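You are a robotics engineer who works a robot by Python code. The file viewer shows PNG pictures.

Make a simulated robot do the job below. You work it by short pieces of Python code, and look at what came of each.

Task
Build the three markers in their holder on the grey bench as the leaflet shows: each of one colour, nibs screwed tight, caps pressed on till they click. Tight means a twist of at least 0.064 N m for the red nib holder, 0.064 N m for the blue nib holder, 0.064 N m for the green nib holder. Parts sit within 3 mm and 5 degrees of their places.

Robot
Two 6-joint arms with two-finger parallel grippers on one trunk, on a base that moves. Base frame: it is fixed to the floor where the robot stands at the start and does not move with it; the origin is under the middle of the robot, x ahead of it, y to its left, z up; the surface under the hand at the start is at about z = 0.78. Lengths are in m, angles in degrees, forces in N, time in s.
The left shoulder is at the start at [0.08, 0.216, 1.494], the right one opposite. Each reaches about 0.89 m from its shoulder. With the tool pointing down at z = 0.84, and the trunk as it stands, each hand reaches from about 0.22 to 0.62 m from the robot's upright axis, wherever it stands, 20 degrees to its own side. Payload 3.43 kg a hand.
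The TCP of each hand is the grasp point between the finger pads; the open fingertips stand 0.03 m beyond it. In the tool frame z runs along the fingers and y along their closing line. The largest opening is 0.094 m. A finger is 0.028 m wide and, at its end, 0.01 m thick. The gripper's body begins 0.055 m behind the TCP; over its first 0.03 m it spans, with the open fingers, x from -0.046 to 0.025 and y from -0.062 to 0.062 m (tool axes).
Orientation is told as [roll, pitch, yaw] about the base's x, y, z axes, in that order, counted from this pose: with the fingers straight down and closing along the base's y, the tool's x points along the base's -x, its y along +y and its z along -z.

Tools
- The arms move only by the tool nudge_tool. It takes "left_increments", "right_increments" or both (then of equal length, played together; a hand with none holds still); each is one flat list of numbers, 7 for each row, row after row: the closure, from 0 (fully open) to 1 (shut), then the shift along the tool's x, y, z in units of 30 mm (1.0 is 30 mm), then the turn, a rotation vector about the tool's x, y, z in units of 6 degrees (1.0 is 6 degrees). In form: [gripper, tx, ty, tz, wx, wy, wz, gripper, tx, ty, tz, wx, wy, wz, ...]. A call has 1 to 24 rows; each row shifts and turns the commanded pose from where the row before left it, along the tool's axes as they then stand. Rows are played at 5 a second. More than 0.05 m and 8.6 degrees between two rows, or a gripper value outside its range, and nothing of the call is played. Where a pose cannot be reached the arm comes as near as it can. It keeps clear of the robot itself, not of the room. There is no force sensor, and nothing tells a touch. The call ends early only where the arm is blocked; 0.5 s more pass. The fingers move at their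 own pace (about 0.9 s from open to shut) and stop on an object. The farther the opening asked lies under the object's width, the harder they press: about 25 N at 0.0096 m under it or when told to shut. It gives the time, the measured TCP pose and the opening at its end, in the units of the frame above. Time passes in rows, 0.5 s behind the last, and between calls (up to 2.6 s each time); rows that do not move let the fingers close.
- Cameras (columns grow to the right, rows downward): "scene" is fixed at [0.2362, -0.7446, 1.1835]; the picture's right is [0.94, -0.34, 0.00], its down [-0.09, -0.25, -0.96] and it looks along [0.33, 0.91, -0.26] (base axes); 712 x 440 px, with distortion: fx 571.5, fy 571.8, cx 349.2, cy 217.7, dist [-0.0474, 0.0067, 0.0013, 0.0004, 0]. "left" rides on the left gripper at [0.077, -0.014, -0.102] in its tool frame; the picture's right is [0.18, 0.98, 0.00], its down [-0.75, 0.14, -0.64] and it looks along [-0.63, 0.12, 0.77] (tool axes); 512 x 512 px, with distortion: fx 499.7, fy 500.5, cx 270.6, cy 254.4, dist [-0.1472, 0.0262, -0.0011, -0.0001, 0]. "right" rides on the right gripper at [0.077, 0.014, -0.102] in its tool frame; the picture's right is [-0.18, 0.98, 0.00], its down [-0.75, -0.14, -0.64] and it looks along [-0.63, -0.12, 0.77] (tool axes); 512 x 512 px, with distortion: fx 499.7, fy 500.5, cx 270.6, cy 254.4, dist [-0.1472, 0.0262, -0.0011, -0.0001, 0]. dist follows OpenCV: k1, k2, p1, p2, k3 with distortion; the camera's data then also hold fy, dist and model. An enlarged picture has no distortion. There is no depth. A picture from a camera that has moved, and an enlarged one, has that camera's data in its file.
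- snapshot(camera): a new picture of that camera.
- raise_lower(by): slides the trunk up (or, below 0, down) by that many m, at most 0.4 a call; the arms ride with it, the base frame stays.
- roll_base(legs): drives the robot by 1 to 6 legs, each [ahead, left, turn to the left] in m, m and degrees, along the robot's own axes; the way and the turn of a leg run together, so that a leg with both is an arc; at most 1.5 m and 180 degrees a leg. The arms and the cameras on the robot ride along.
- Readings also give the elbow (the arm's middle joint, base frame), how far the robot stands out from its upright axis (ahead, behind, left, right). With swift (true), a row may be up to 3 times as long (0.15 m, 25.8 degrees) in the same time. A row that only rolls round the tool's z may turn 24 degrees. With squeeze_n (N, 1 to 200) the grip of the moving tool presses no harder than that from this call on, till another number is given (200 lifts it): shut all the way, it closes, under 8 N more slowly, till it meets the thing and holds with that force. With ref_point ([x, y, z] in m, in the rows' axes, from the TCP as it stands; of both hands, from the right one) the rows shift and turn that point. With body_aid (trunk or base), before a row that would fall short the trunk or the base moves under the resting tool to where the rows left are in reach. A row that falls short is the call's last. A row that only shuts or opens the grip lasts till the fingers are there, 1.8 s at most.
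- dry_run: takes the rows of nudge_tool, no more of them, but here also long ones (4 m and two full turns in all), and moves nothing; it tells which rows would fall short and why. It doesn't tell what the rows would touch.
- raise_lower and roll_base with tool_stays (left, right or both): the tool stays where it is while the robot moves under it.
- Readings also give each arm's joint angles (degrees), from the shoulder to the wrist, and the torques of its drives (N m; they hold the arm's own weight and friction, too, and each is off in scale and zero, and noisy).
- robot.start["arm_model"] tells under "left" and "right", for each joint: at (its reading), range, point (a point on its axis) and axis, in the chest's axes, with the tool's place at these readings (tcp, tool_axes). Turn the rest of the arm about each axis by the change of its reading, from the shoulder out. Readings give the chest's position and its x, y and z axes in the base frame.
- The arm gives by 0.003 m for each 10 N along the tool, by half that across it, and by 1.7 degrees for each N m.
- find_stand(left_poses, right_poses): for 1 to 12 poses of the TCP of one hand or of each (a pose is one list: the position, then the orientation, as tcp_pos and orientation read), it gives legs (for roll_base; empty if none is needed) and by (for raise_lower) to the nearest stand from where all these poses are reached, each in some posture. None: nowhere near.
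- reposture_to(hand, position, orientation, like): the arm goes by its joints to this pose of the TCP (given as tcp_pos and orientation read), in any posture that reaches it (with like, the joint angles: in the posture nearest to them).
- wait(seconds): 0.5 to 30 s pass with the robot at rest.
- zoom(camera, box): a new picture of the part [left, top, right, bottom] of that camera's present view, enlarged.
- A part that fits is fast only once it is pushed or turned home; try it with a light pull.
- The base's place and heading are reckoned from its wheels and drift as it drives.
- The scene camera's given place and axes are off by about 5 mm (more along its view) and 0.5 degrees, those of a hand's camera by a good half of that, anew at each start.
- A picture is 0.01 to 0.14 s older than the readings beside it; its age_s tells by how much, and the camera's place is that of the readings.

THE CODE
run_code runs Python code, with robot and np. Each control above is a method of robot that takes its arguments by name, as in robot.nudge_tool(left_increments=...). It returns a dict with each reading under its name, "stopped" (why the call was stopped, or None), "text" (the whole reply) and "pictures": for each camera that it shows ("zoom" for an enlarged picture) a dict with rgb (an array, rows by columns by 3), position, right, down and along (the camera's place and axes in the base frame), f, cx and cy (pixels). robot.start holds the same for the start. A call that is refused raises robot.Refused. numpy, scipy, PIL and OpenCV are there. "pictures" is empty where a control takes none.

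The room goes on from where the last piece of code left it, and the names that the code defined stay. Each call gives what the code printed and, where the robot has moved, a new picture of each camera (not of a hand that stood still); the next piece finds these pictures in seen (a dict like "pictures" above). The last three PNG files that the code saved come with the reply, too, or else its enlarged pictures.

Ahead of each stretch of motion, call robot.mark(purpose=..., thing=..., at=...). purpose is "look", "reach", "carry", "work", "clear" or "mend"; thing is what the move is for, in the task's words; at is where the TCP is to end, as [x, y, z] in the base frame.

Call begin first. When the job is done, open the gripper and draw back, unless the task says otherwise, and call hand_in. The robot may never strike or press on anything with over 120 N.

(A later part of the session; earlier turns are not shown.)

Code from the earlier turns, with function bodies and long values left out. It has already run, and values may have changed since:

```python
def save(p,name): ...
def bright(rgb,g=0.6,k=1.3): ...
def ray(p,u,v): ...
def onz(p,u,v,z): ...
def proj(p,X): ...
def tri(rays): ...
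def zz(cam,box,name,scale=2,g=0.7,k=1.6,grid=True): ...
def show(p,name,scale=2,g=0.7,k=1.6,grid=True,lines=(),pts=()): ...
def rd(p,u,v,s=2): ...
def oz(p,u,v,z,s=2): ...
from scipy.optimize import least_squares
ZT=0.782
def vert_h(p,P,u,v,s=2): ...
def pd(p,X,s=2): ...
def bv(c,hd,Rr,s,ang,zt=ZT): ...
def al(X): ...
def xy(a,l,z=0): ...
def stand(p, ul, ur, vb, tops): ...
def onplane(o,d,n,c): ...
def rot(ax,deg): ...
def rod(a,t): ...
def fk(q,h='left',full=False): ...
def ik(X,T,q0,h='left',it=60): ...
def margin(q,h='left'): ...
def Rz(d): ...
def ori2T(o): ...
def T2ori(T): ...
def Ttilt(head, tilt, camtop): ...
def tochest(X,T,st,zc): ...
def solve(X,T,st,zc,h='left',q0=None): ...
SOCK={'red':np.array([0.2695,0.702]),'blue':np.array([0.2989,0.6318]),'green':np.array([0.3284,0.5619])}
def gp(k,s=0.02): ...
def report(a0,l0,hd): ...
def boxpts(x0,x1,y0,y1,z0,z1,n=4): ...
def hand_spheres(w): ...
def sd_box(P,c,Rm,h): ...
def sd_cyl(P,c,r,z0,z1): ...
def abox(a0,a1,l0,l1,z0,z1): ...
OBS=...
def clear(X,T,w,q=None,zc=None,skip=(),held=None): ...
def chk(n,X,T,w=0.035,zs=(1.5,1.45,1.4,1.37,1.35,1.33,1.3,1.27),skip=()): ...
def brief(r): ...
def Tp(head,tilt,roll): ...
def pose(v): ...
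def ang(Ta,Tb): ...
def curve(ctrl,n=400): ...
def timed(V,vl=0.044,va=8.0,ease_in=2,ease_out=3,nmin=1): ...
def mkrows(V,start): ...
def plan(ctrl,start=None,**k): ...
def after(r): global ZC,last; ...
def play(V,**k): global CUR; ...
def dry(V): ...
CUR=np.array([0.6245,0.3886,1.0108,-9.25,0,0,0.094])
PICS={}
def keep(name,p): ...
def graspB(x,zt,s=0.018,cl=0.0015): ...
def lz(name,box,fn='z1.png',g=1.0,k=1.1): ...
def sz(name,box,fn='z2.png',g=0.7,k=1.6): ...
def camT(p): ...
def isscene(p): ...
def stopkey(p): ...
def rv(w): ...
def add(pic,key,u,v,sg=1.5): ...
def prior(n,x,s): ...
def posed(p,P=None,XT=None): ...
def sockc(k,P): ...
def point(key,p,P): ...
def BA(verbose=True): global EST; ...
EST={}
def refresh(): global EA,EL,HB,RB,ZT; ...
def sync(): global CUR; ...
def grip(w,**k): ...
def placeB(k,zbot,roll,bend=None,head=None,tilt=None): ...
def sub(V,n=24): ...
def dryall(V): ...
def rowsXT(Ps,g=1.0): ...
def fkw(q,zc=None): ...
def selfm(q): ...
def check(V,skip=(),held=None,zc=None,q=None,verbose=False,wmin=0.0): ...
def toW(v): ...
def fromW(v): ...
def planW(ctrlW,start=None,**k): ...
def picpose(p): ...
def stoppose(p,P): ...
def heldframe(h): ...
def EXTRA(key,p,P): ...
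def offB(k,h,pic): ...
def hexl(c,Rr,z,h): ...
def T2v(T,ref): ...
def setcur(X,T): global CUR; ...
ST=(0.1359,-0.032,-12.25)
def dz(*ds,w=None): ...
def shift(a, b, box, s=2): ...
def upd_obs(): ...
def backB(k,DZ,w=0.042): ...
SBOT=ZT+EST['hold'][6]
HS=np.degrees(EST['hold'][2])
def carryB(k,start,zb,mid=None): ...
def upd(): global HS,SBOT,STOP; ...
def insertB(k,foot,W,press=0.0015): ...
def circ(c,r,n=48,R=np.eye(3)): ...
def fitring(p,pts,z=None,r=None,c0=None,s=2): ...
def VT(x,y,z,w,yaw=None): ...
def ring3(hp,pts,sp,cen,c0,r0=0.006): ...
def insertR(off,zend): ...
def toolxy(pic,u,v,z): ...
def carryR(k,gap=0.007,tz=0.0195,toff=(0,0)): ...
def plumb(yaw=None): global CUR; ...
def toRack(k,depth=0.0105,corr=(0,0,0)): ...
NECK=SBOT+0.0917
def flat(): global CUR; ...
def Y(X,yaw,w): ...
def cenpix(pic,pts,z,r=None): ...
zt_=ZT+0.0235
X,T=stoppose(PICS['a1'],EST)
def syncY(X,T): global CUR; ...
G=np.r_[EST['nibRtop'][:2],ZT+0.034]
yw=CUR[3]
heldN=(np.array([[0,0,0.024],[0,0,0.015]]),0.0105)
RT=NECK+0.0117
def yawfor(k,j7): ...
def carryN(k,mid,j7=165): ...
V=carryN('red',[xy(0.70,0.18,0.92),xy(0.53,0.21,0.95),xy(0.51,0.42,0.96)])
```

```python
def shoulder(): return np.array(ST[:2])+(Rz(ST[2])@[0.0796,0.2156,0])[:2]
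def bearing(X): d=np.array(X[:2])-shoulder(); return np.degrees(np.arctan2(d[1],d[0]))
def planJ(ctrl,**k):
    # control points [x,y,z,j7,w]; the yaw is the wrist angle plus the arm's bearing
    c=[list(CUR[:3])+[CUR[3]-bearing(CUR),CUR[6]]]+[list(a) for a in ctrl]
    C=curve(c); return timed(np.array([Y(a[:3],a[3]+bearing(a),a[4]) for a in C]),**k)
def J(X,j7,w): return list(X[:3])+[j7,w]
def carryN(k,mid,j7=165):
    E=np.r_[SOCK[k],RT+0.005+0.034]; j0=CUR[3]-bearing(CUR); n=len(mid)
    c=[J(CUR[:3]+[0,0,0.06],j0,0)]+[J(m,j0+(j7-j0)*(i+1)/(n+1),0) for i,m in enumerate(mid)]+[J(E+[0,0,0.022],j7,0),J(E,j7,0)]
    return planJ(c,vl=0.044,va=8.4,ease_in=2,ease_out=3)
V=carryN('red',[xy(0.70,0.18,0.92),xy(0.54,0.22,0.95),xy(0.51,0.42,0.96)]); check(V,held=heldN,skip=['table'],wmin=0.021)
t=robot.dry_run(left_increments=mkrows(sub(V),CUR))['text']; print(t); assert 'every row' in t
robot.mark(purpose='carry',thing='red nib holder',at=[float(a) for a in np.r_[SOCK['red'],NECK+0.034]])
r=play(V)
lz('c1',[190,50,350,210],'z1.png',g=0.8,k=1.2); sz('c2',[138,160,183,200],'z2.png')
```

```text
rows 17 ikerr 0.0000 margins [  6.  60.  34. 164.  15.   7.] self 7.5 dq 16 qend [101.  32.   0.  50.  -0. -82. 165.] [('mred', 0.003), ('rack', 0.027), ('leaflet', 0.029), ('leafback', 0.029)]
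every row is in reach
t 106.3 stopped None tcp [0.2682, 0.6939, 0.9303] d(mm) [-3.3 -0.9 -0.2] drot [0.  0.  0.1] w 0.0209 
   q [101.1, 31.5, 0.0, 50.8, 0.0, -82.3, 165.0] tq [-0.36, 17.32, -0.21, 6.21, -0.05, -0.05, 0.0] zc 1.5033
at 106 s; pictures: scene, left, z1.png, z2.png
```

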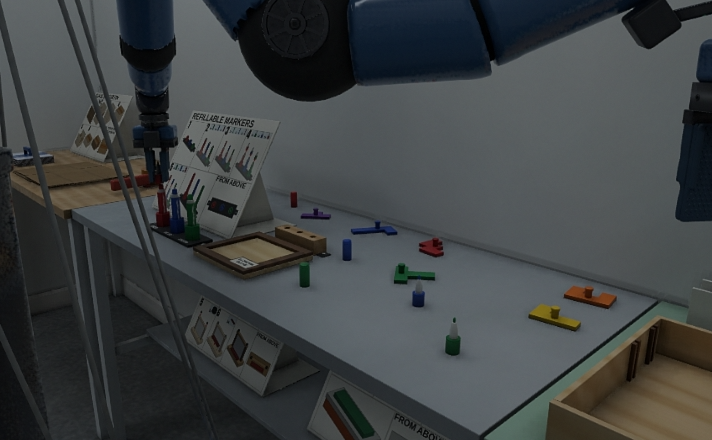

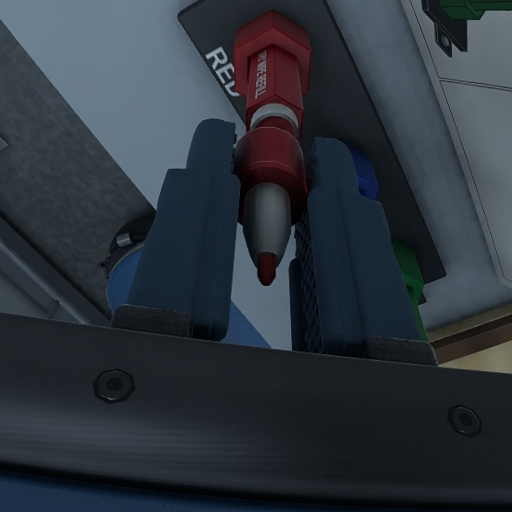

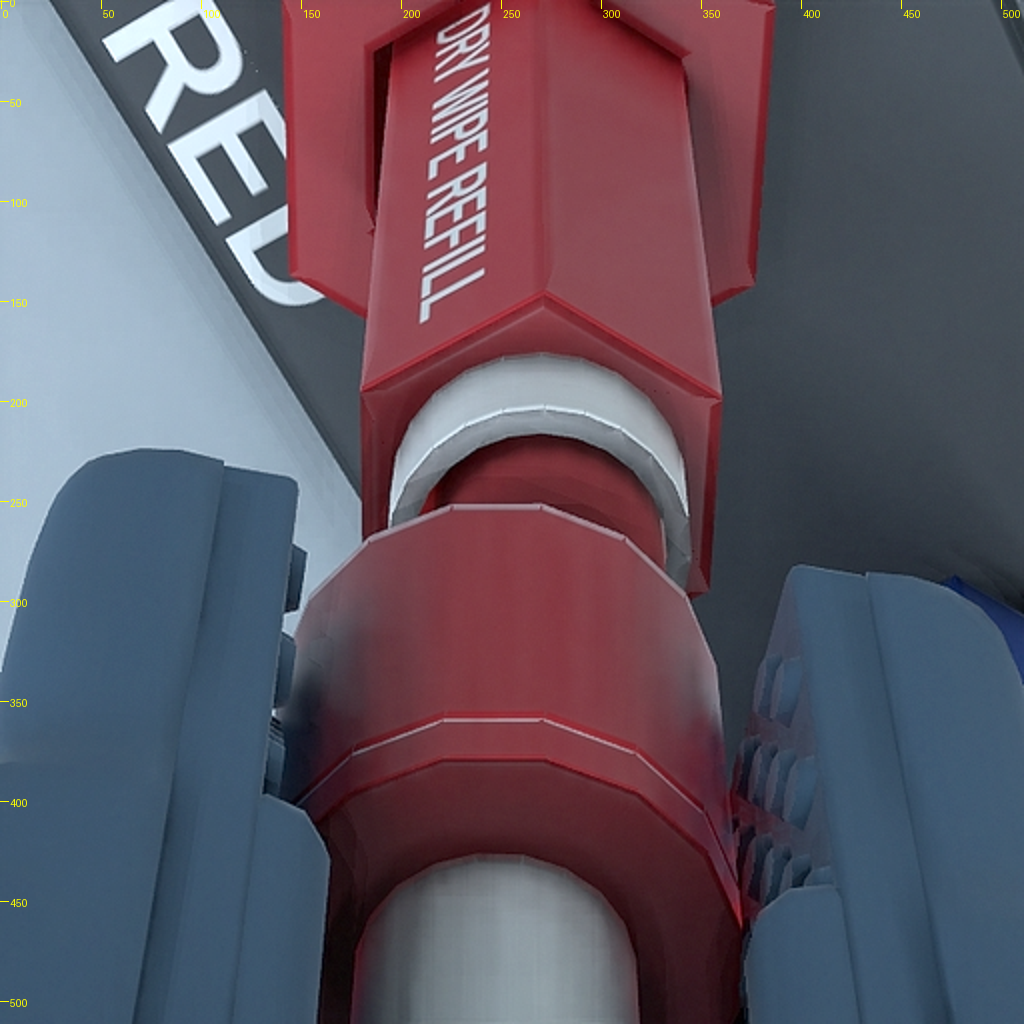

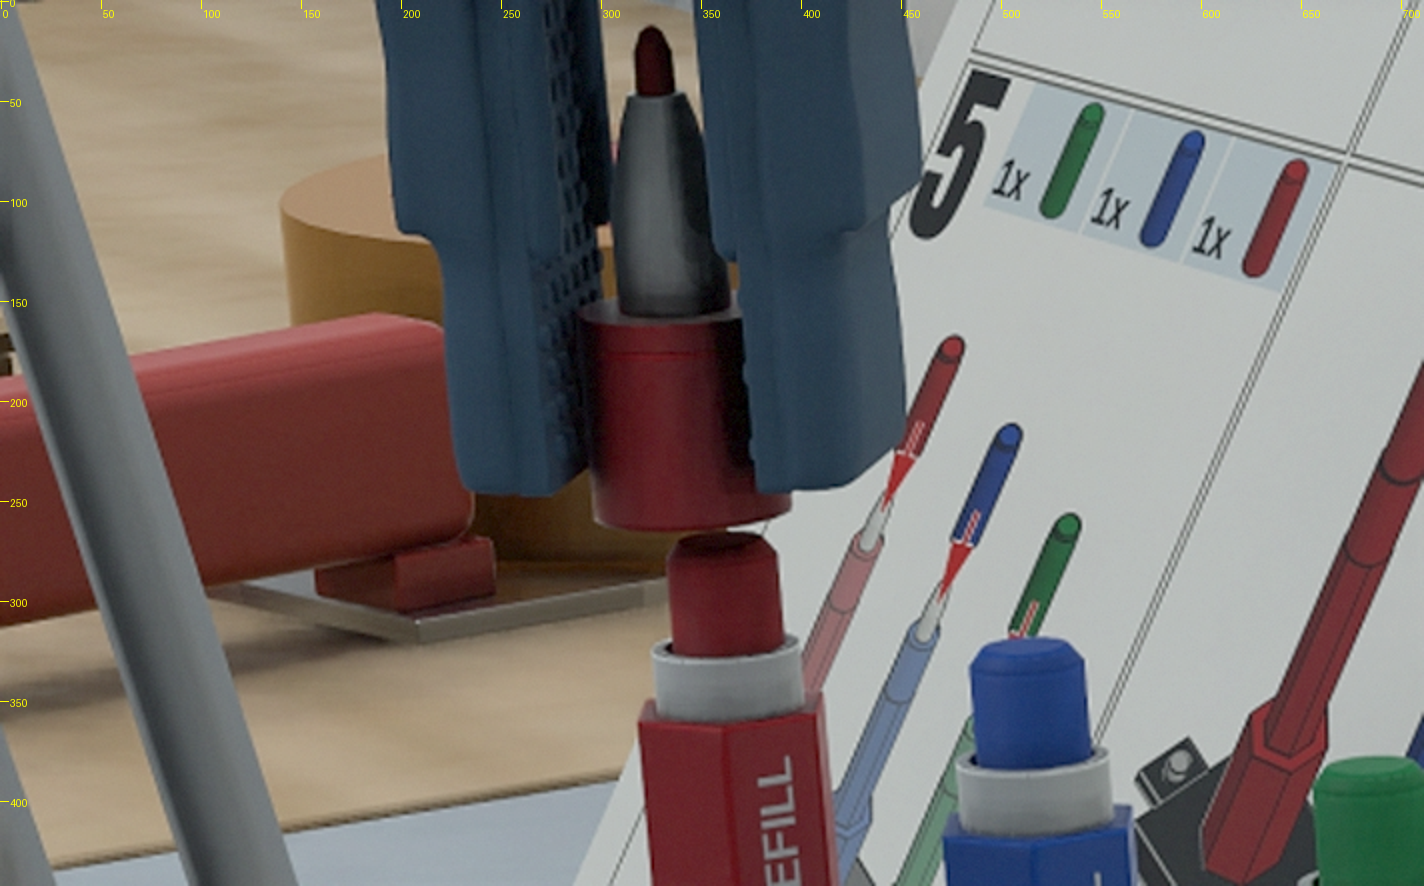

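```python
for t,i,u,v in [('o',2,755,287),('o',0,289,276)]: add('c1',('sock','red',t,i),u,v,2)
sd=BA(verbose=False); upd(); NECK=SBOT+0.0917
c0=np.r_[SOCK['red'],0.89]
nk=ring3('c1',[(390,525),(400,490),(440,440),(490,413),(545,405),(600,416),(650,450),(685,510),(691,555)],'c2',(725,646),c0)
nk2=ring3('c1',[(420,515),(450,468),(500,440),(550,436),(600,450),(645,490),(664,530)],'c2',(725,646),c0)
lo=ring3('c1',[(451,504),(541,504),(626,537),(686,596),(716,665),(367,540),(308,598)],'c2',(693,512.5),c0,0.0105)
hi=ring3('c1',[(443,757),(545,757),(638,792),(707,852),(742,928),(347,793)],'c2',(675,309),c0,0.0105)
X,T=stoppose(PICS['c1'],EST); print(X,CUR[:3])
print('off',((lo-nk)[:3]*1e3).round(2),((lo-nk2)[:3]*1e3).round(2),'in tool',T.T@(lo[:3]-X),T.T@(hi[:3]-X))
```

```text
ring [0.2719 0.6952 0.8796 0.0078] res 0.6 [-0.7  0. ]
  ring [0.2718 0.6949 0.8796 0.0065] res 0.7 [-1.   0.1]
  ring [0.2698 0.6949 0.8949 0.0105] res 0.5 [-0.3  0. ]
  ring [0.2742 0.716  0.9147 0.0167] res 61.6 [36.8 -8.8]
[0.2694 0.6936 0.9299] [0.2715 0.6948 0.9305]
off [-2.1  -0.33 15.37] [-2.06 -0.07 15.31] in tool [0.0013 0.     0.035 ] [ 0.0229 -0.0016  0.0153]
at 106 s; pictures: none, as the robot has not moved
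```

```python
syncY(X,T)
off=(lo-(nk+nk2)/2)[:3]; NT=T.T@(lo[:3]-X)
E=CUR[:3]-off; yw=CUR[3]
V=np.array([Y(E+[0,0,d],yw,0) for d in (0.0135,0.009,0.004,0.001,-0.0015)])
r=play(V)
lz('d1',[190,50,350,210],'z1.png',g=0.8,k=1.2); sz('d2',[138,160,183,200],'z2.png')
```

```text
resync [-2.1 -1.2 -0.5] 0.11 tilt 0.01
t 107.5 stopped None tcp [0.273, 0.6921, 0.9138] d(mm) [ 1.6 -1.7  0.7] drot [ 0.1  0.1 -0. ] w 0.0209 
   q [100.8, 32.7, 0.0, 45.9, 0.0, -78.5, 165.3] tq [0.06, 16.89, -0.04, 4.88, -0.09, -0.07, -0.16] zc 1.5034
at 107 s; pictures: scene, left, z1.png, z2.png
```

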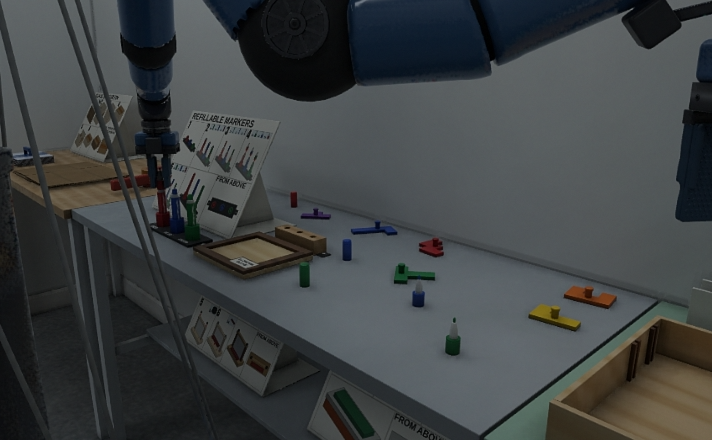

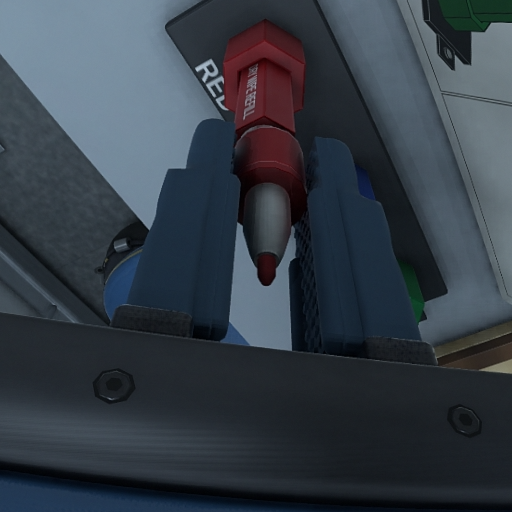

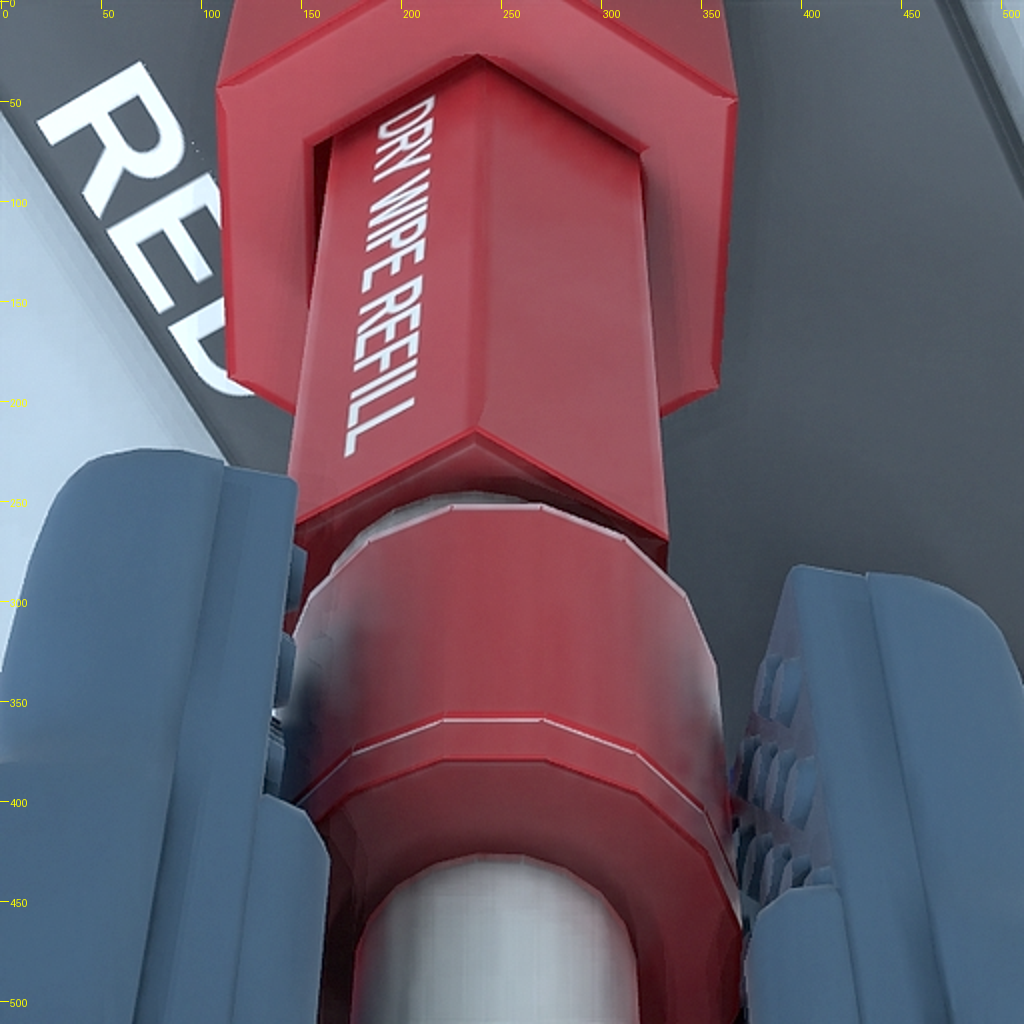

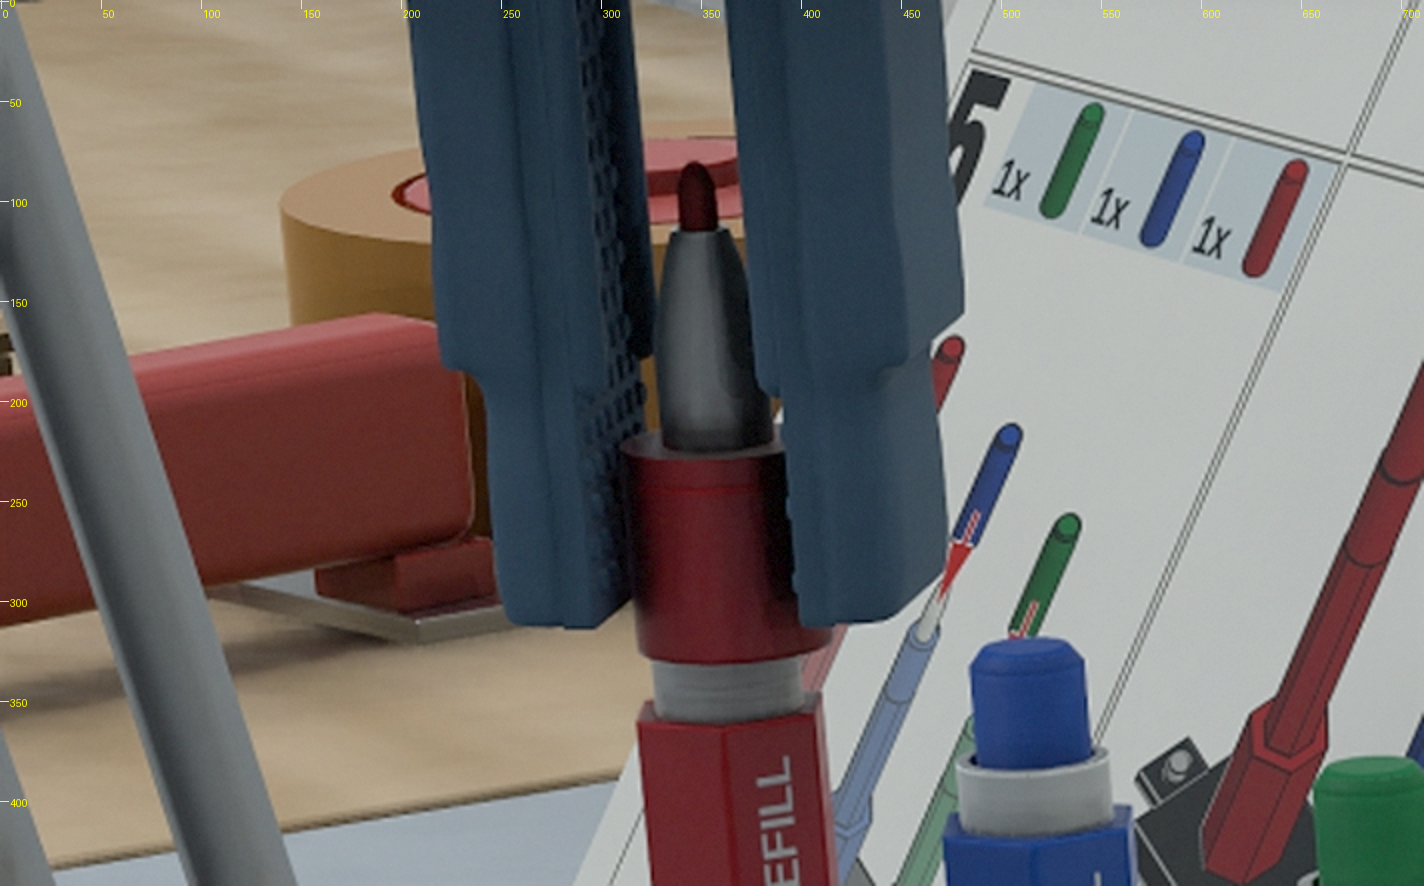

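```python
for t,i,u,v in [('o',2,720,386),('o',0,228,377),('o',3,739,99),('o',5,216,87)]: add('d1',('sock','red',t,i),u,v,2)
sd=BA(verbose=False); upd()
X,T=stoppose(PICS['d1'],EST); print(X,CUR[:3])
c0=np.r_[SOCK['red'],0.88]
lo2=ring3('d1',[(451,504),(541,504),(626,537),(686,596),(716,665),(367,540),(308,598)],'d2',(736,645),c0,0.0105)
H=posed(PICS['d1']); Sc=posed(PICS['d2'])
def shoulderfit(hp,vs,sp,cen,z0):
    H=posed(PICS[hp]); Sc=posed(PICS[sp])
    def f(x):
        e=[pd(H,[x[0]+0.0109*np.cos(x[3]+np.radians(180+60*k)),x[1]+0.0109*np.sin(x[3]+np.radians(180+60*k)),x[2]])[0]-[u,v] for k,u,v in vs]
        return np.r_[np.ravel(e)/2,(pd(Sc,x[:3])[0]-cen)/1.5]
    o=least_squares(f,list(onz(Sc,cen[0]/2,cen[1]/2,z0))+[np.radians(HS)],x_scale=[1e-3,1e-3,1e-3,.1]); print('  shoulder',o.x[:3].round(5),np.degrees(o.x[3]).round(1),np.abs(o.fun).max().round(1)); return o.x
shd=shoulderfit('d1',[(4,475,425),(3,668,540),(5,297,524)],'d2',(730,708),0.8727)
print('nib-shoulder',((lo2[:3]-shd[:3])*1e3).round(2),'nib-neck(before)',((lo2-nk)[:3]*1e3).round(2),'in tool',T.T@(lo2[:3]-X))
```

```text
[0.2727 0.6931 0.9139] [0.2714 0.6938 0.9131]
  ring [0.2731 0.6948 0.8797 0.0105] res 0.4 [-0.2  0. ]
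  shoulder [0.272  0.6949 0.8724] 22.5 6.4
nib-shoulder [ 1.16 -0.07  7.27] nib-neck(before) [ 1.26 -0.37  0.13] in tool [ 0.0017 -0.      0.0343]
at 107 s; pictures: none, as the robot has not moved
```

```python
d=np.array([-0.0012,0.0002,0]); B=CUR[:3].copy()
V=np.array([Y(B+d*0.5+[0,0,0.002],yw,0),Y(B+d+[0,0,0.002],yw,0),Y(B+d+[0,0,0.001],yw,0),Y(B+d+[0,0,-0.0005],yw,0)])
r=play(V)
lz('e1',[190,50,350,210],'z1.png',g=0.8,k=1.2); sz('e2',[138,160,183,200],'z2.png')
print('nib',shift('d2','e2',[650,230,760,470]),'barrel',shift('d2','e2',[640,700,830,880]))
```

```text
t 108.6 stopped None tcp [0.2723, 0.6932, 0.9124] d(mm) [ 2.1 -0.8 -0.2] drot [ 0.  0. -0.] w 0.0209 
   q [100.9, 32.9, 0.0, 45.2, 0.0, -78.0, 165.1] tq [-0.7, 18.08, -0.02, 6.43, -0.15, -0.14, -0.11] zc 1.5033
nib [-14.38  21.61   0.91] barrel [-3.23 -0.04  0.96]
at 109 s; pictures: scene, z1.png, z2.png
```

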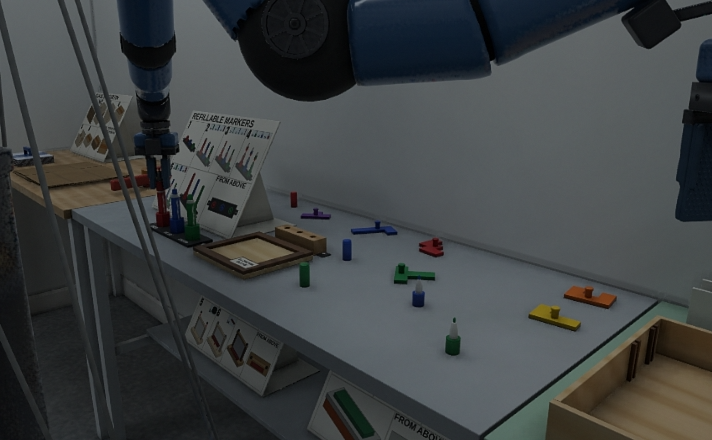

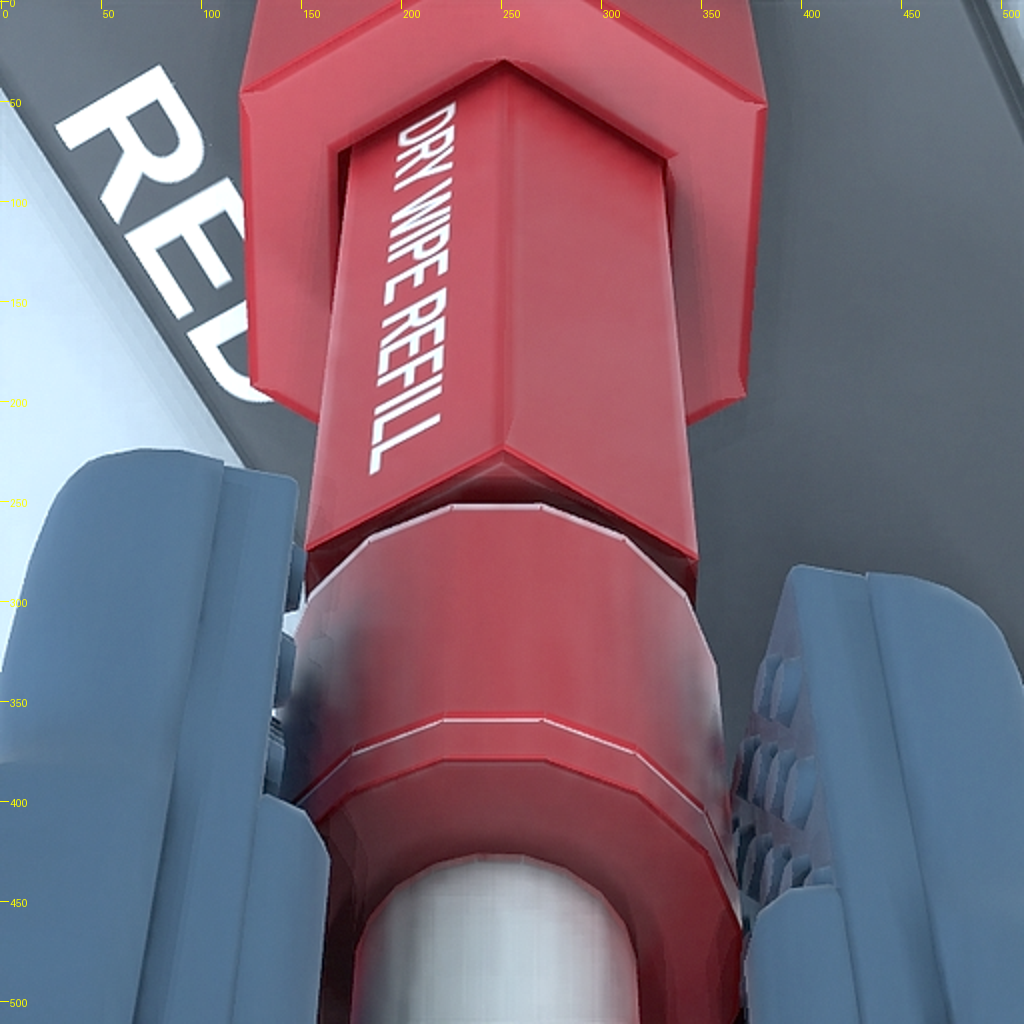

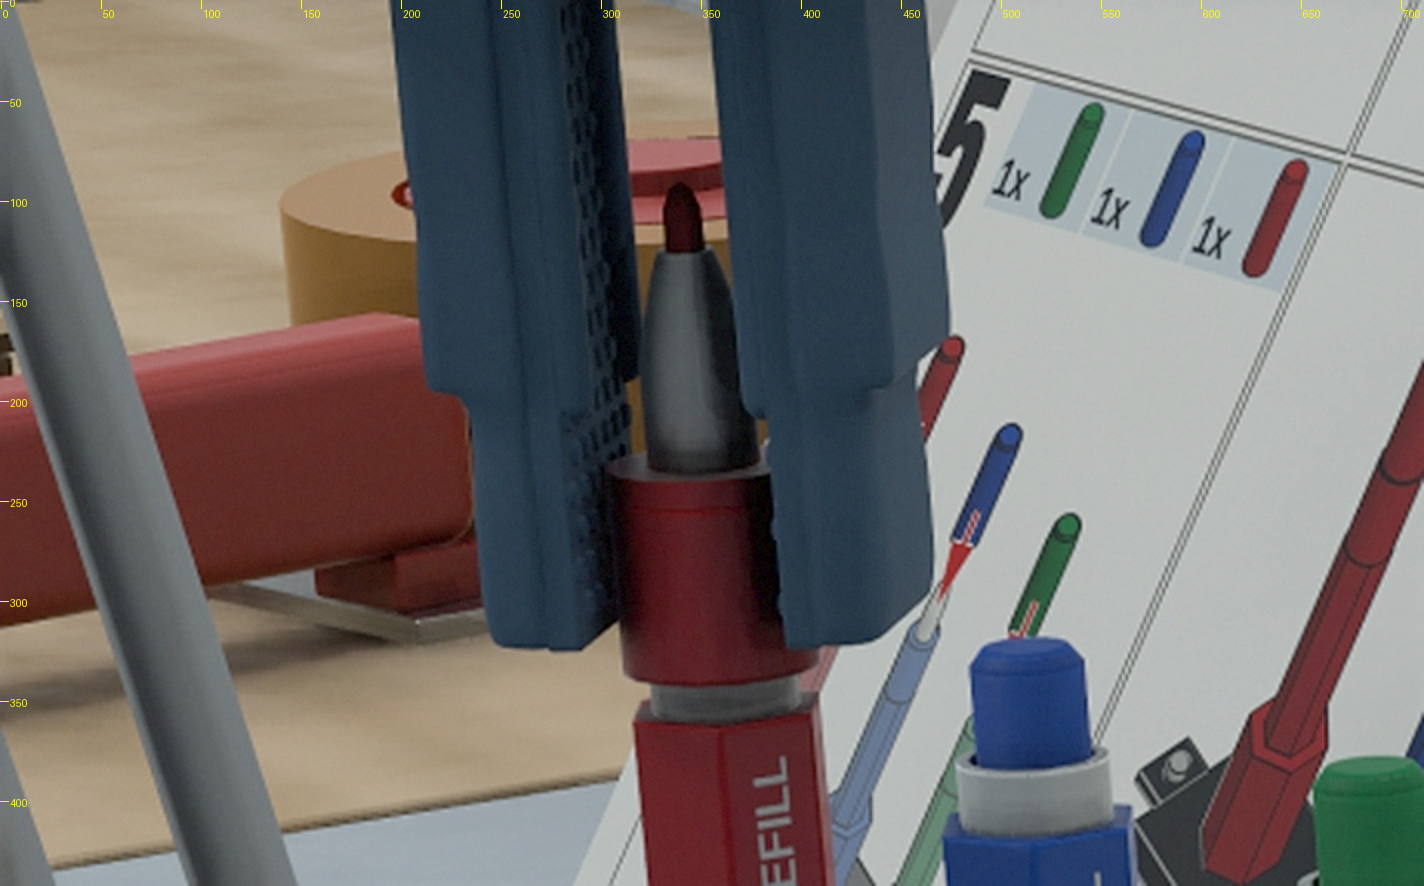

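```python
robot.mark(purpose='work',thing='red nib holder',at=[float(a) for a in CUR[:3]-[0,0,0.0025]])
r=play(dz(-0.0012,-0.0013))
sz('f2',[138,160,183,200],'z2.png')
print('nib',shift('e2','f2',[640,250,750,490]),'barrel',shift('e2','f2',[640,730,830,880]))
```

```text
t 109.2 stopped None tcp [0.2723, 0.6933, 0.9124] d(mm) [ 2.1 -0.7  2.3] drot [ 0.1 -0.  -0. ] w 0.0209 
   q [100.9, 33.1, 0.0, 44.7, 0.0, -77.8, 165.1] tq [-0.53, 16.61, 0.03, 4.79, -0.08, 0.08, -0.1] zc 1.5027
nib [-0.22  0.45  0.99] barrel [-0.33  0.21  0.99]
at 109 s; pictures: scene, z2.png
```

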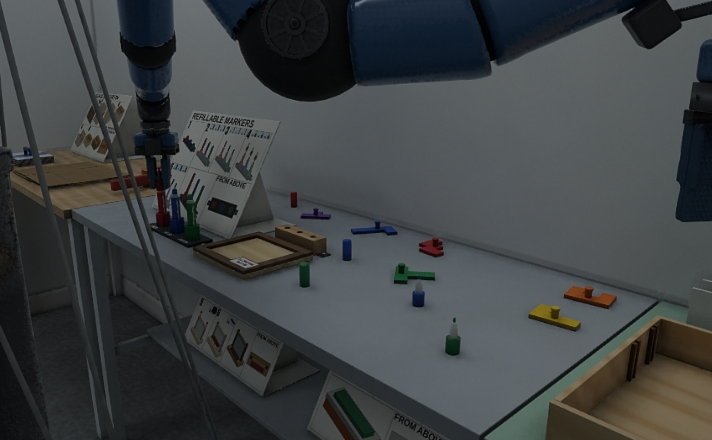

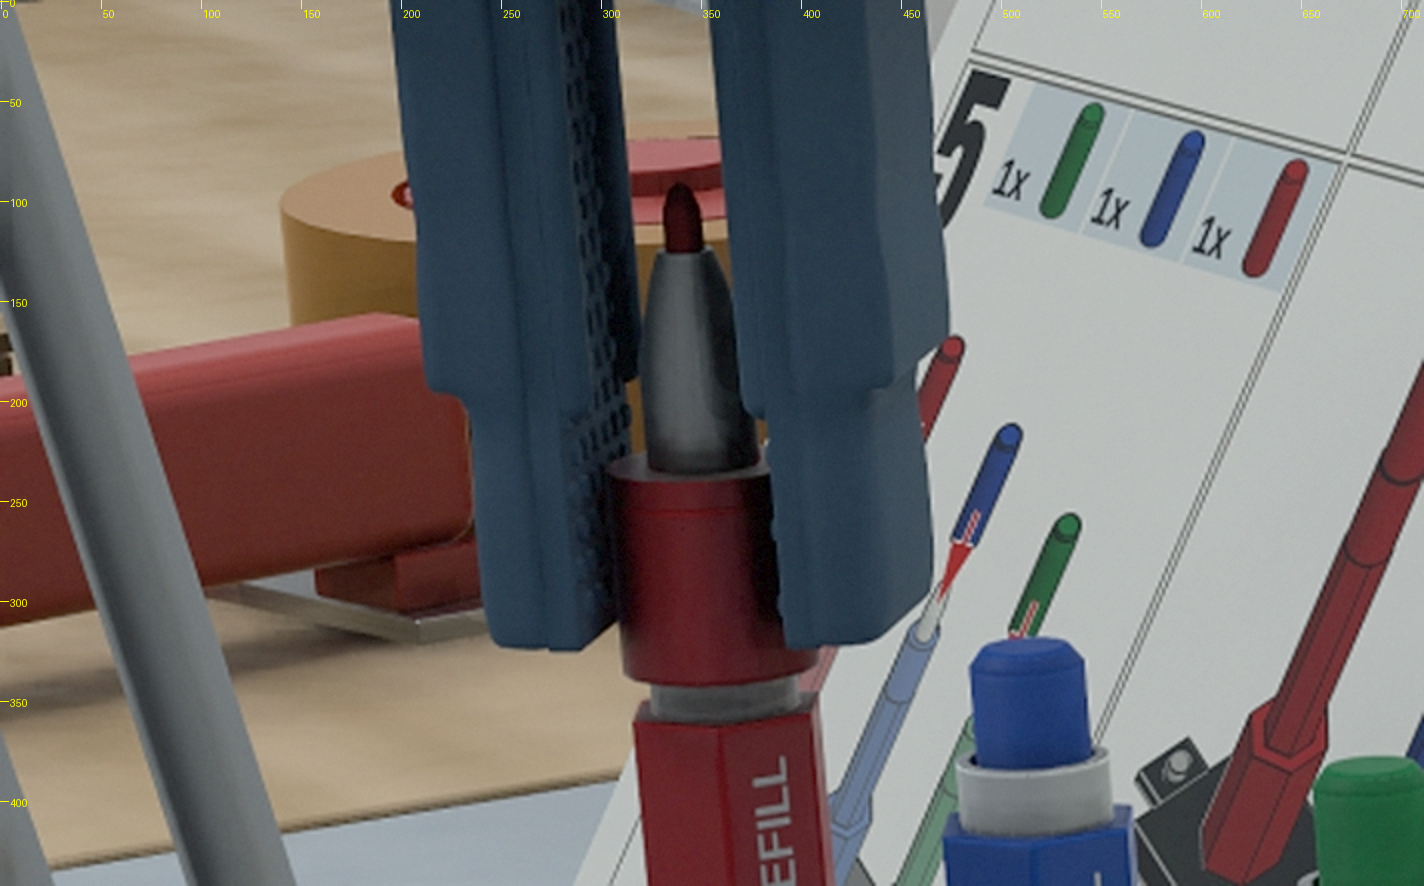

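```python
def screwV(deg,feed,step,nt):
    X,T=pose(CUR); ax=X+T@[nt[0],nt[1],0]; n=int(np.ceil(abs(deg)/step)); V=[]
    for i in range(1,n+1):
        y=CUR[3]-deg*i/n; V.append(Y(ax-Tp(y,0,0)@[nt[0],nt[1],0]-[0,0,feed*i/n],y,CUR[6]))
    return np.array(V)
NT=np.array([0.0015,0.0])
robot.mark(purpose='work',thing='red nib holder',at=[float(a) for a in CUR[:3]-[0,0,0.003]])
V=screwV(120,0.001,15,NT); check(V,wmin=0.021)
try: r=play(V); FAST=True
except robot.Refused as e:
    print('refused',e); FAST=False
    r=play(screwV(120,0.001,8.5,NT))
lz('g1',[190,50,350,210],'z1.png',g=0.8,k=1.2); sz('g2',[138,160,183,200],'z2.png')
```

```text
rows 8 ikerr 0.0000 margins [  6.  90.  40. 164.  38.  22.] self 47.0 dq 15 qend [101.  34.   0.  42.  -0. -76.  45.] [('mred', -0.001), ('mblue', 0.037), ('sockred', 0.059), ('sockblue', 0.068)]
t 111.3 stopped None tcp [0.2706, 0.6965, 0.9126] d(mm) [ 1.  -0.   3.5] drot [ 0.3 -0.  -0. ] w 0.0209 
   q [101.0, 33.6, 0.0, 43.6, 0.0, -77.0, 45.0] tq [-0.37, 15.23, 0.15, 4.37, -0.06, 0.09, -0.19] zc 1.5026
at 111 s; pictures: scene, left, z1.png, z2.png
```

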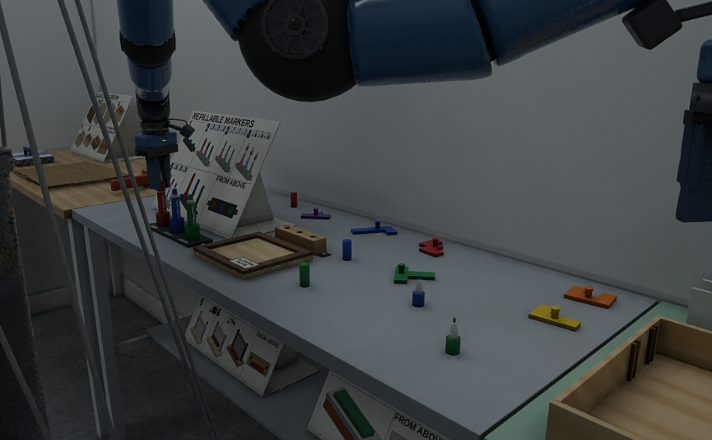

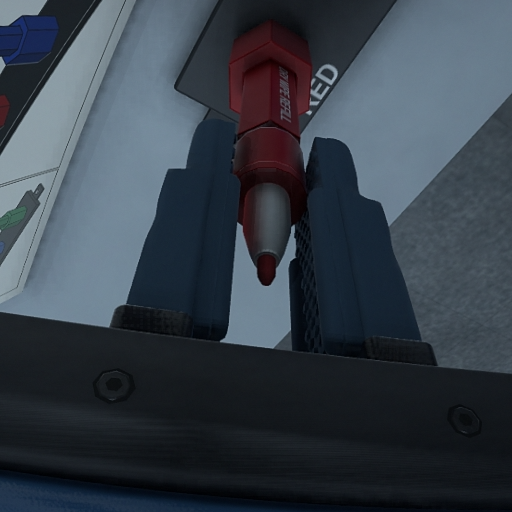

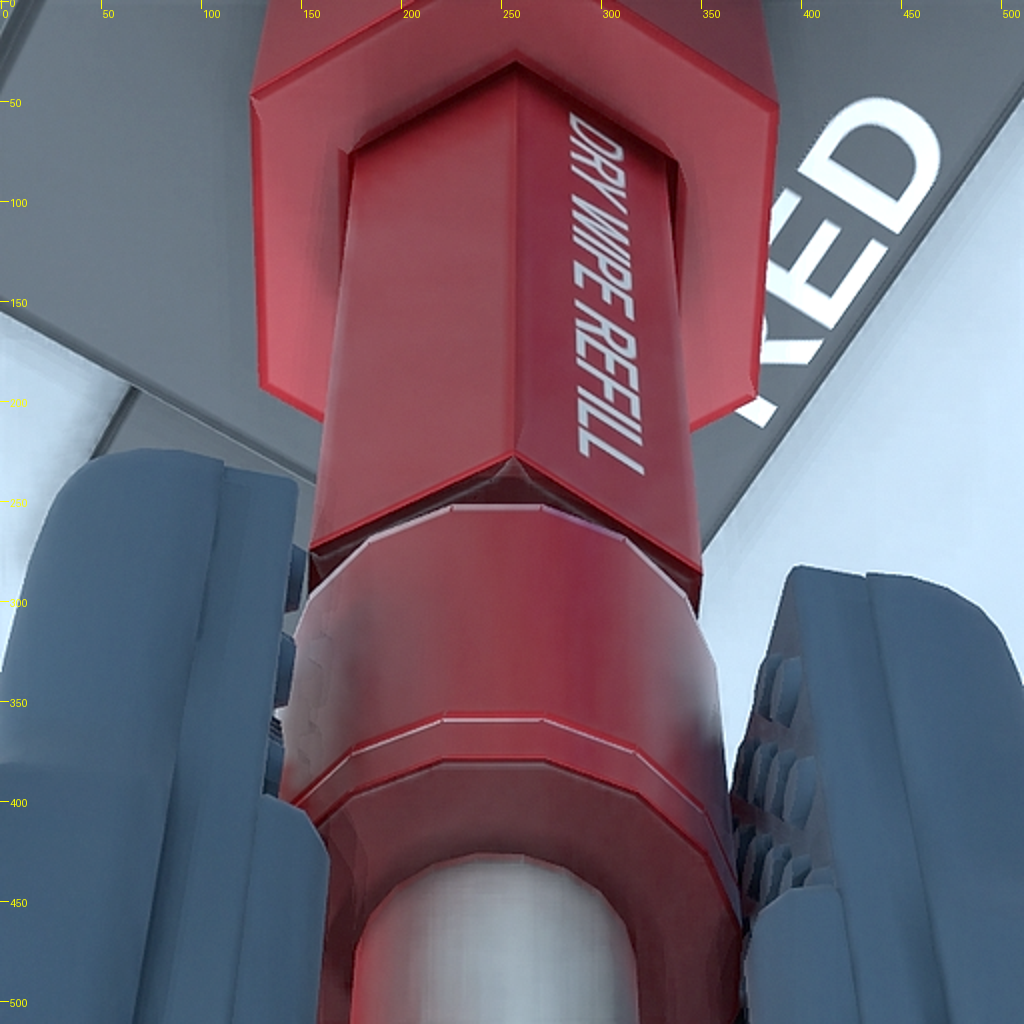

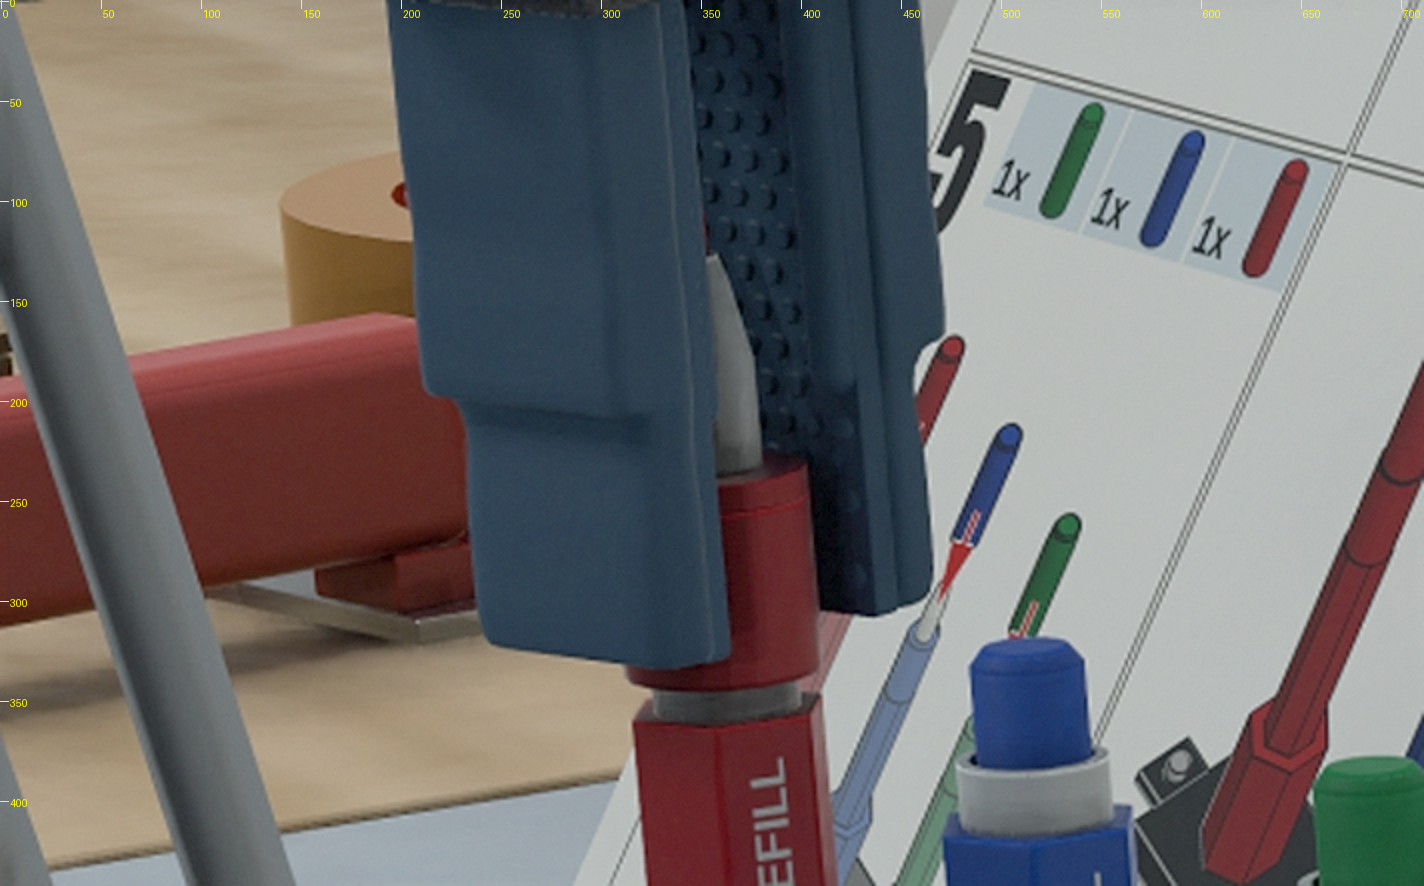

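```python
V=screwV(210,0.0005,17.5,NT); check(V,wmin=0.021); dryall(V)
r=play(V)
lz('h1',[190,50,350,210],'z1.png',g=0.8,k=1.2); sz('h2',[138,160,183,200],'z2.png')
print('nib',shift('f2','h2',[650,250,740,490]))
```

```text
rows 12 ikerr 0.0000 margins [  6.  90.  40. 164.  38.   7.] self 47.1 dq 18 qend [ 101.   34.    0.   43.   -0.  -77. -165.] [('mred', -0.001), ('mblue', 0.036), ('sockred', 0.059), ('sockblue', 0.067)]
   DRY: every row is in reach
t 114.1 stopped None tcp [0.2727, 0.6933, 0.9121] d(mm) [ 1.7 -0.7  3.5] drot [ 0.3 -0.  -0.3] w 0.0209 
   q [100.8, 32.9, 0.0, 44.8, -0.1, -77.5, -164.9] tq [-0.35, 17.18, 0.34, 4.67, 0.23, 0.16, -0.16] zc 1.5026
nib [-208.37  -61.58    0.69]
at 114 s; pictures: scene, left, z1.png, z2.png
```

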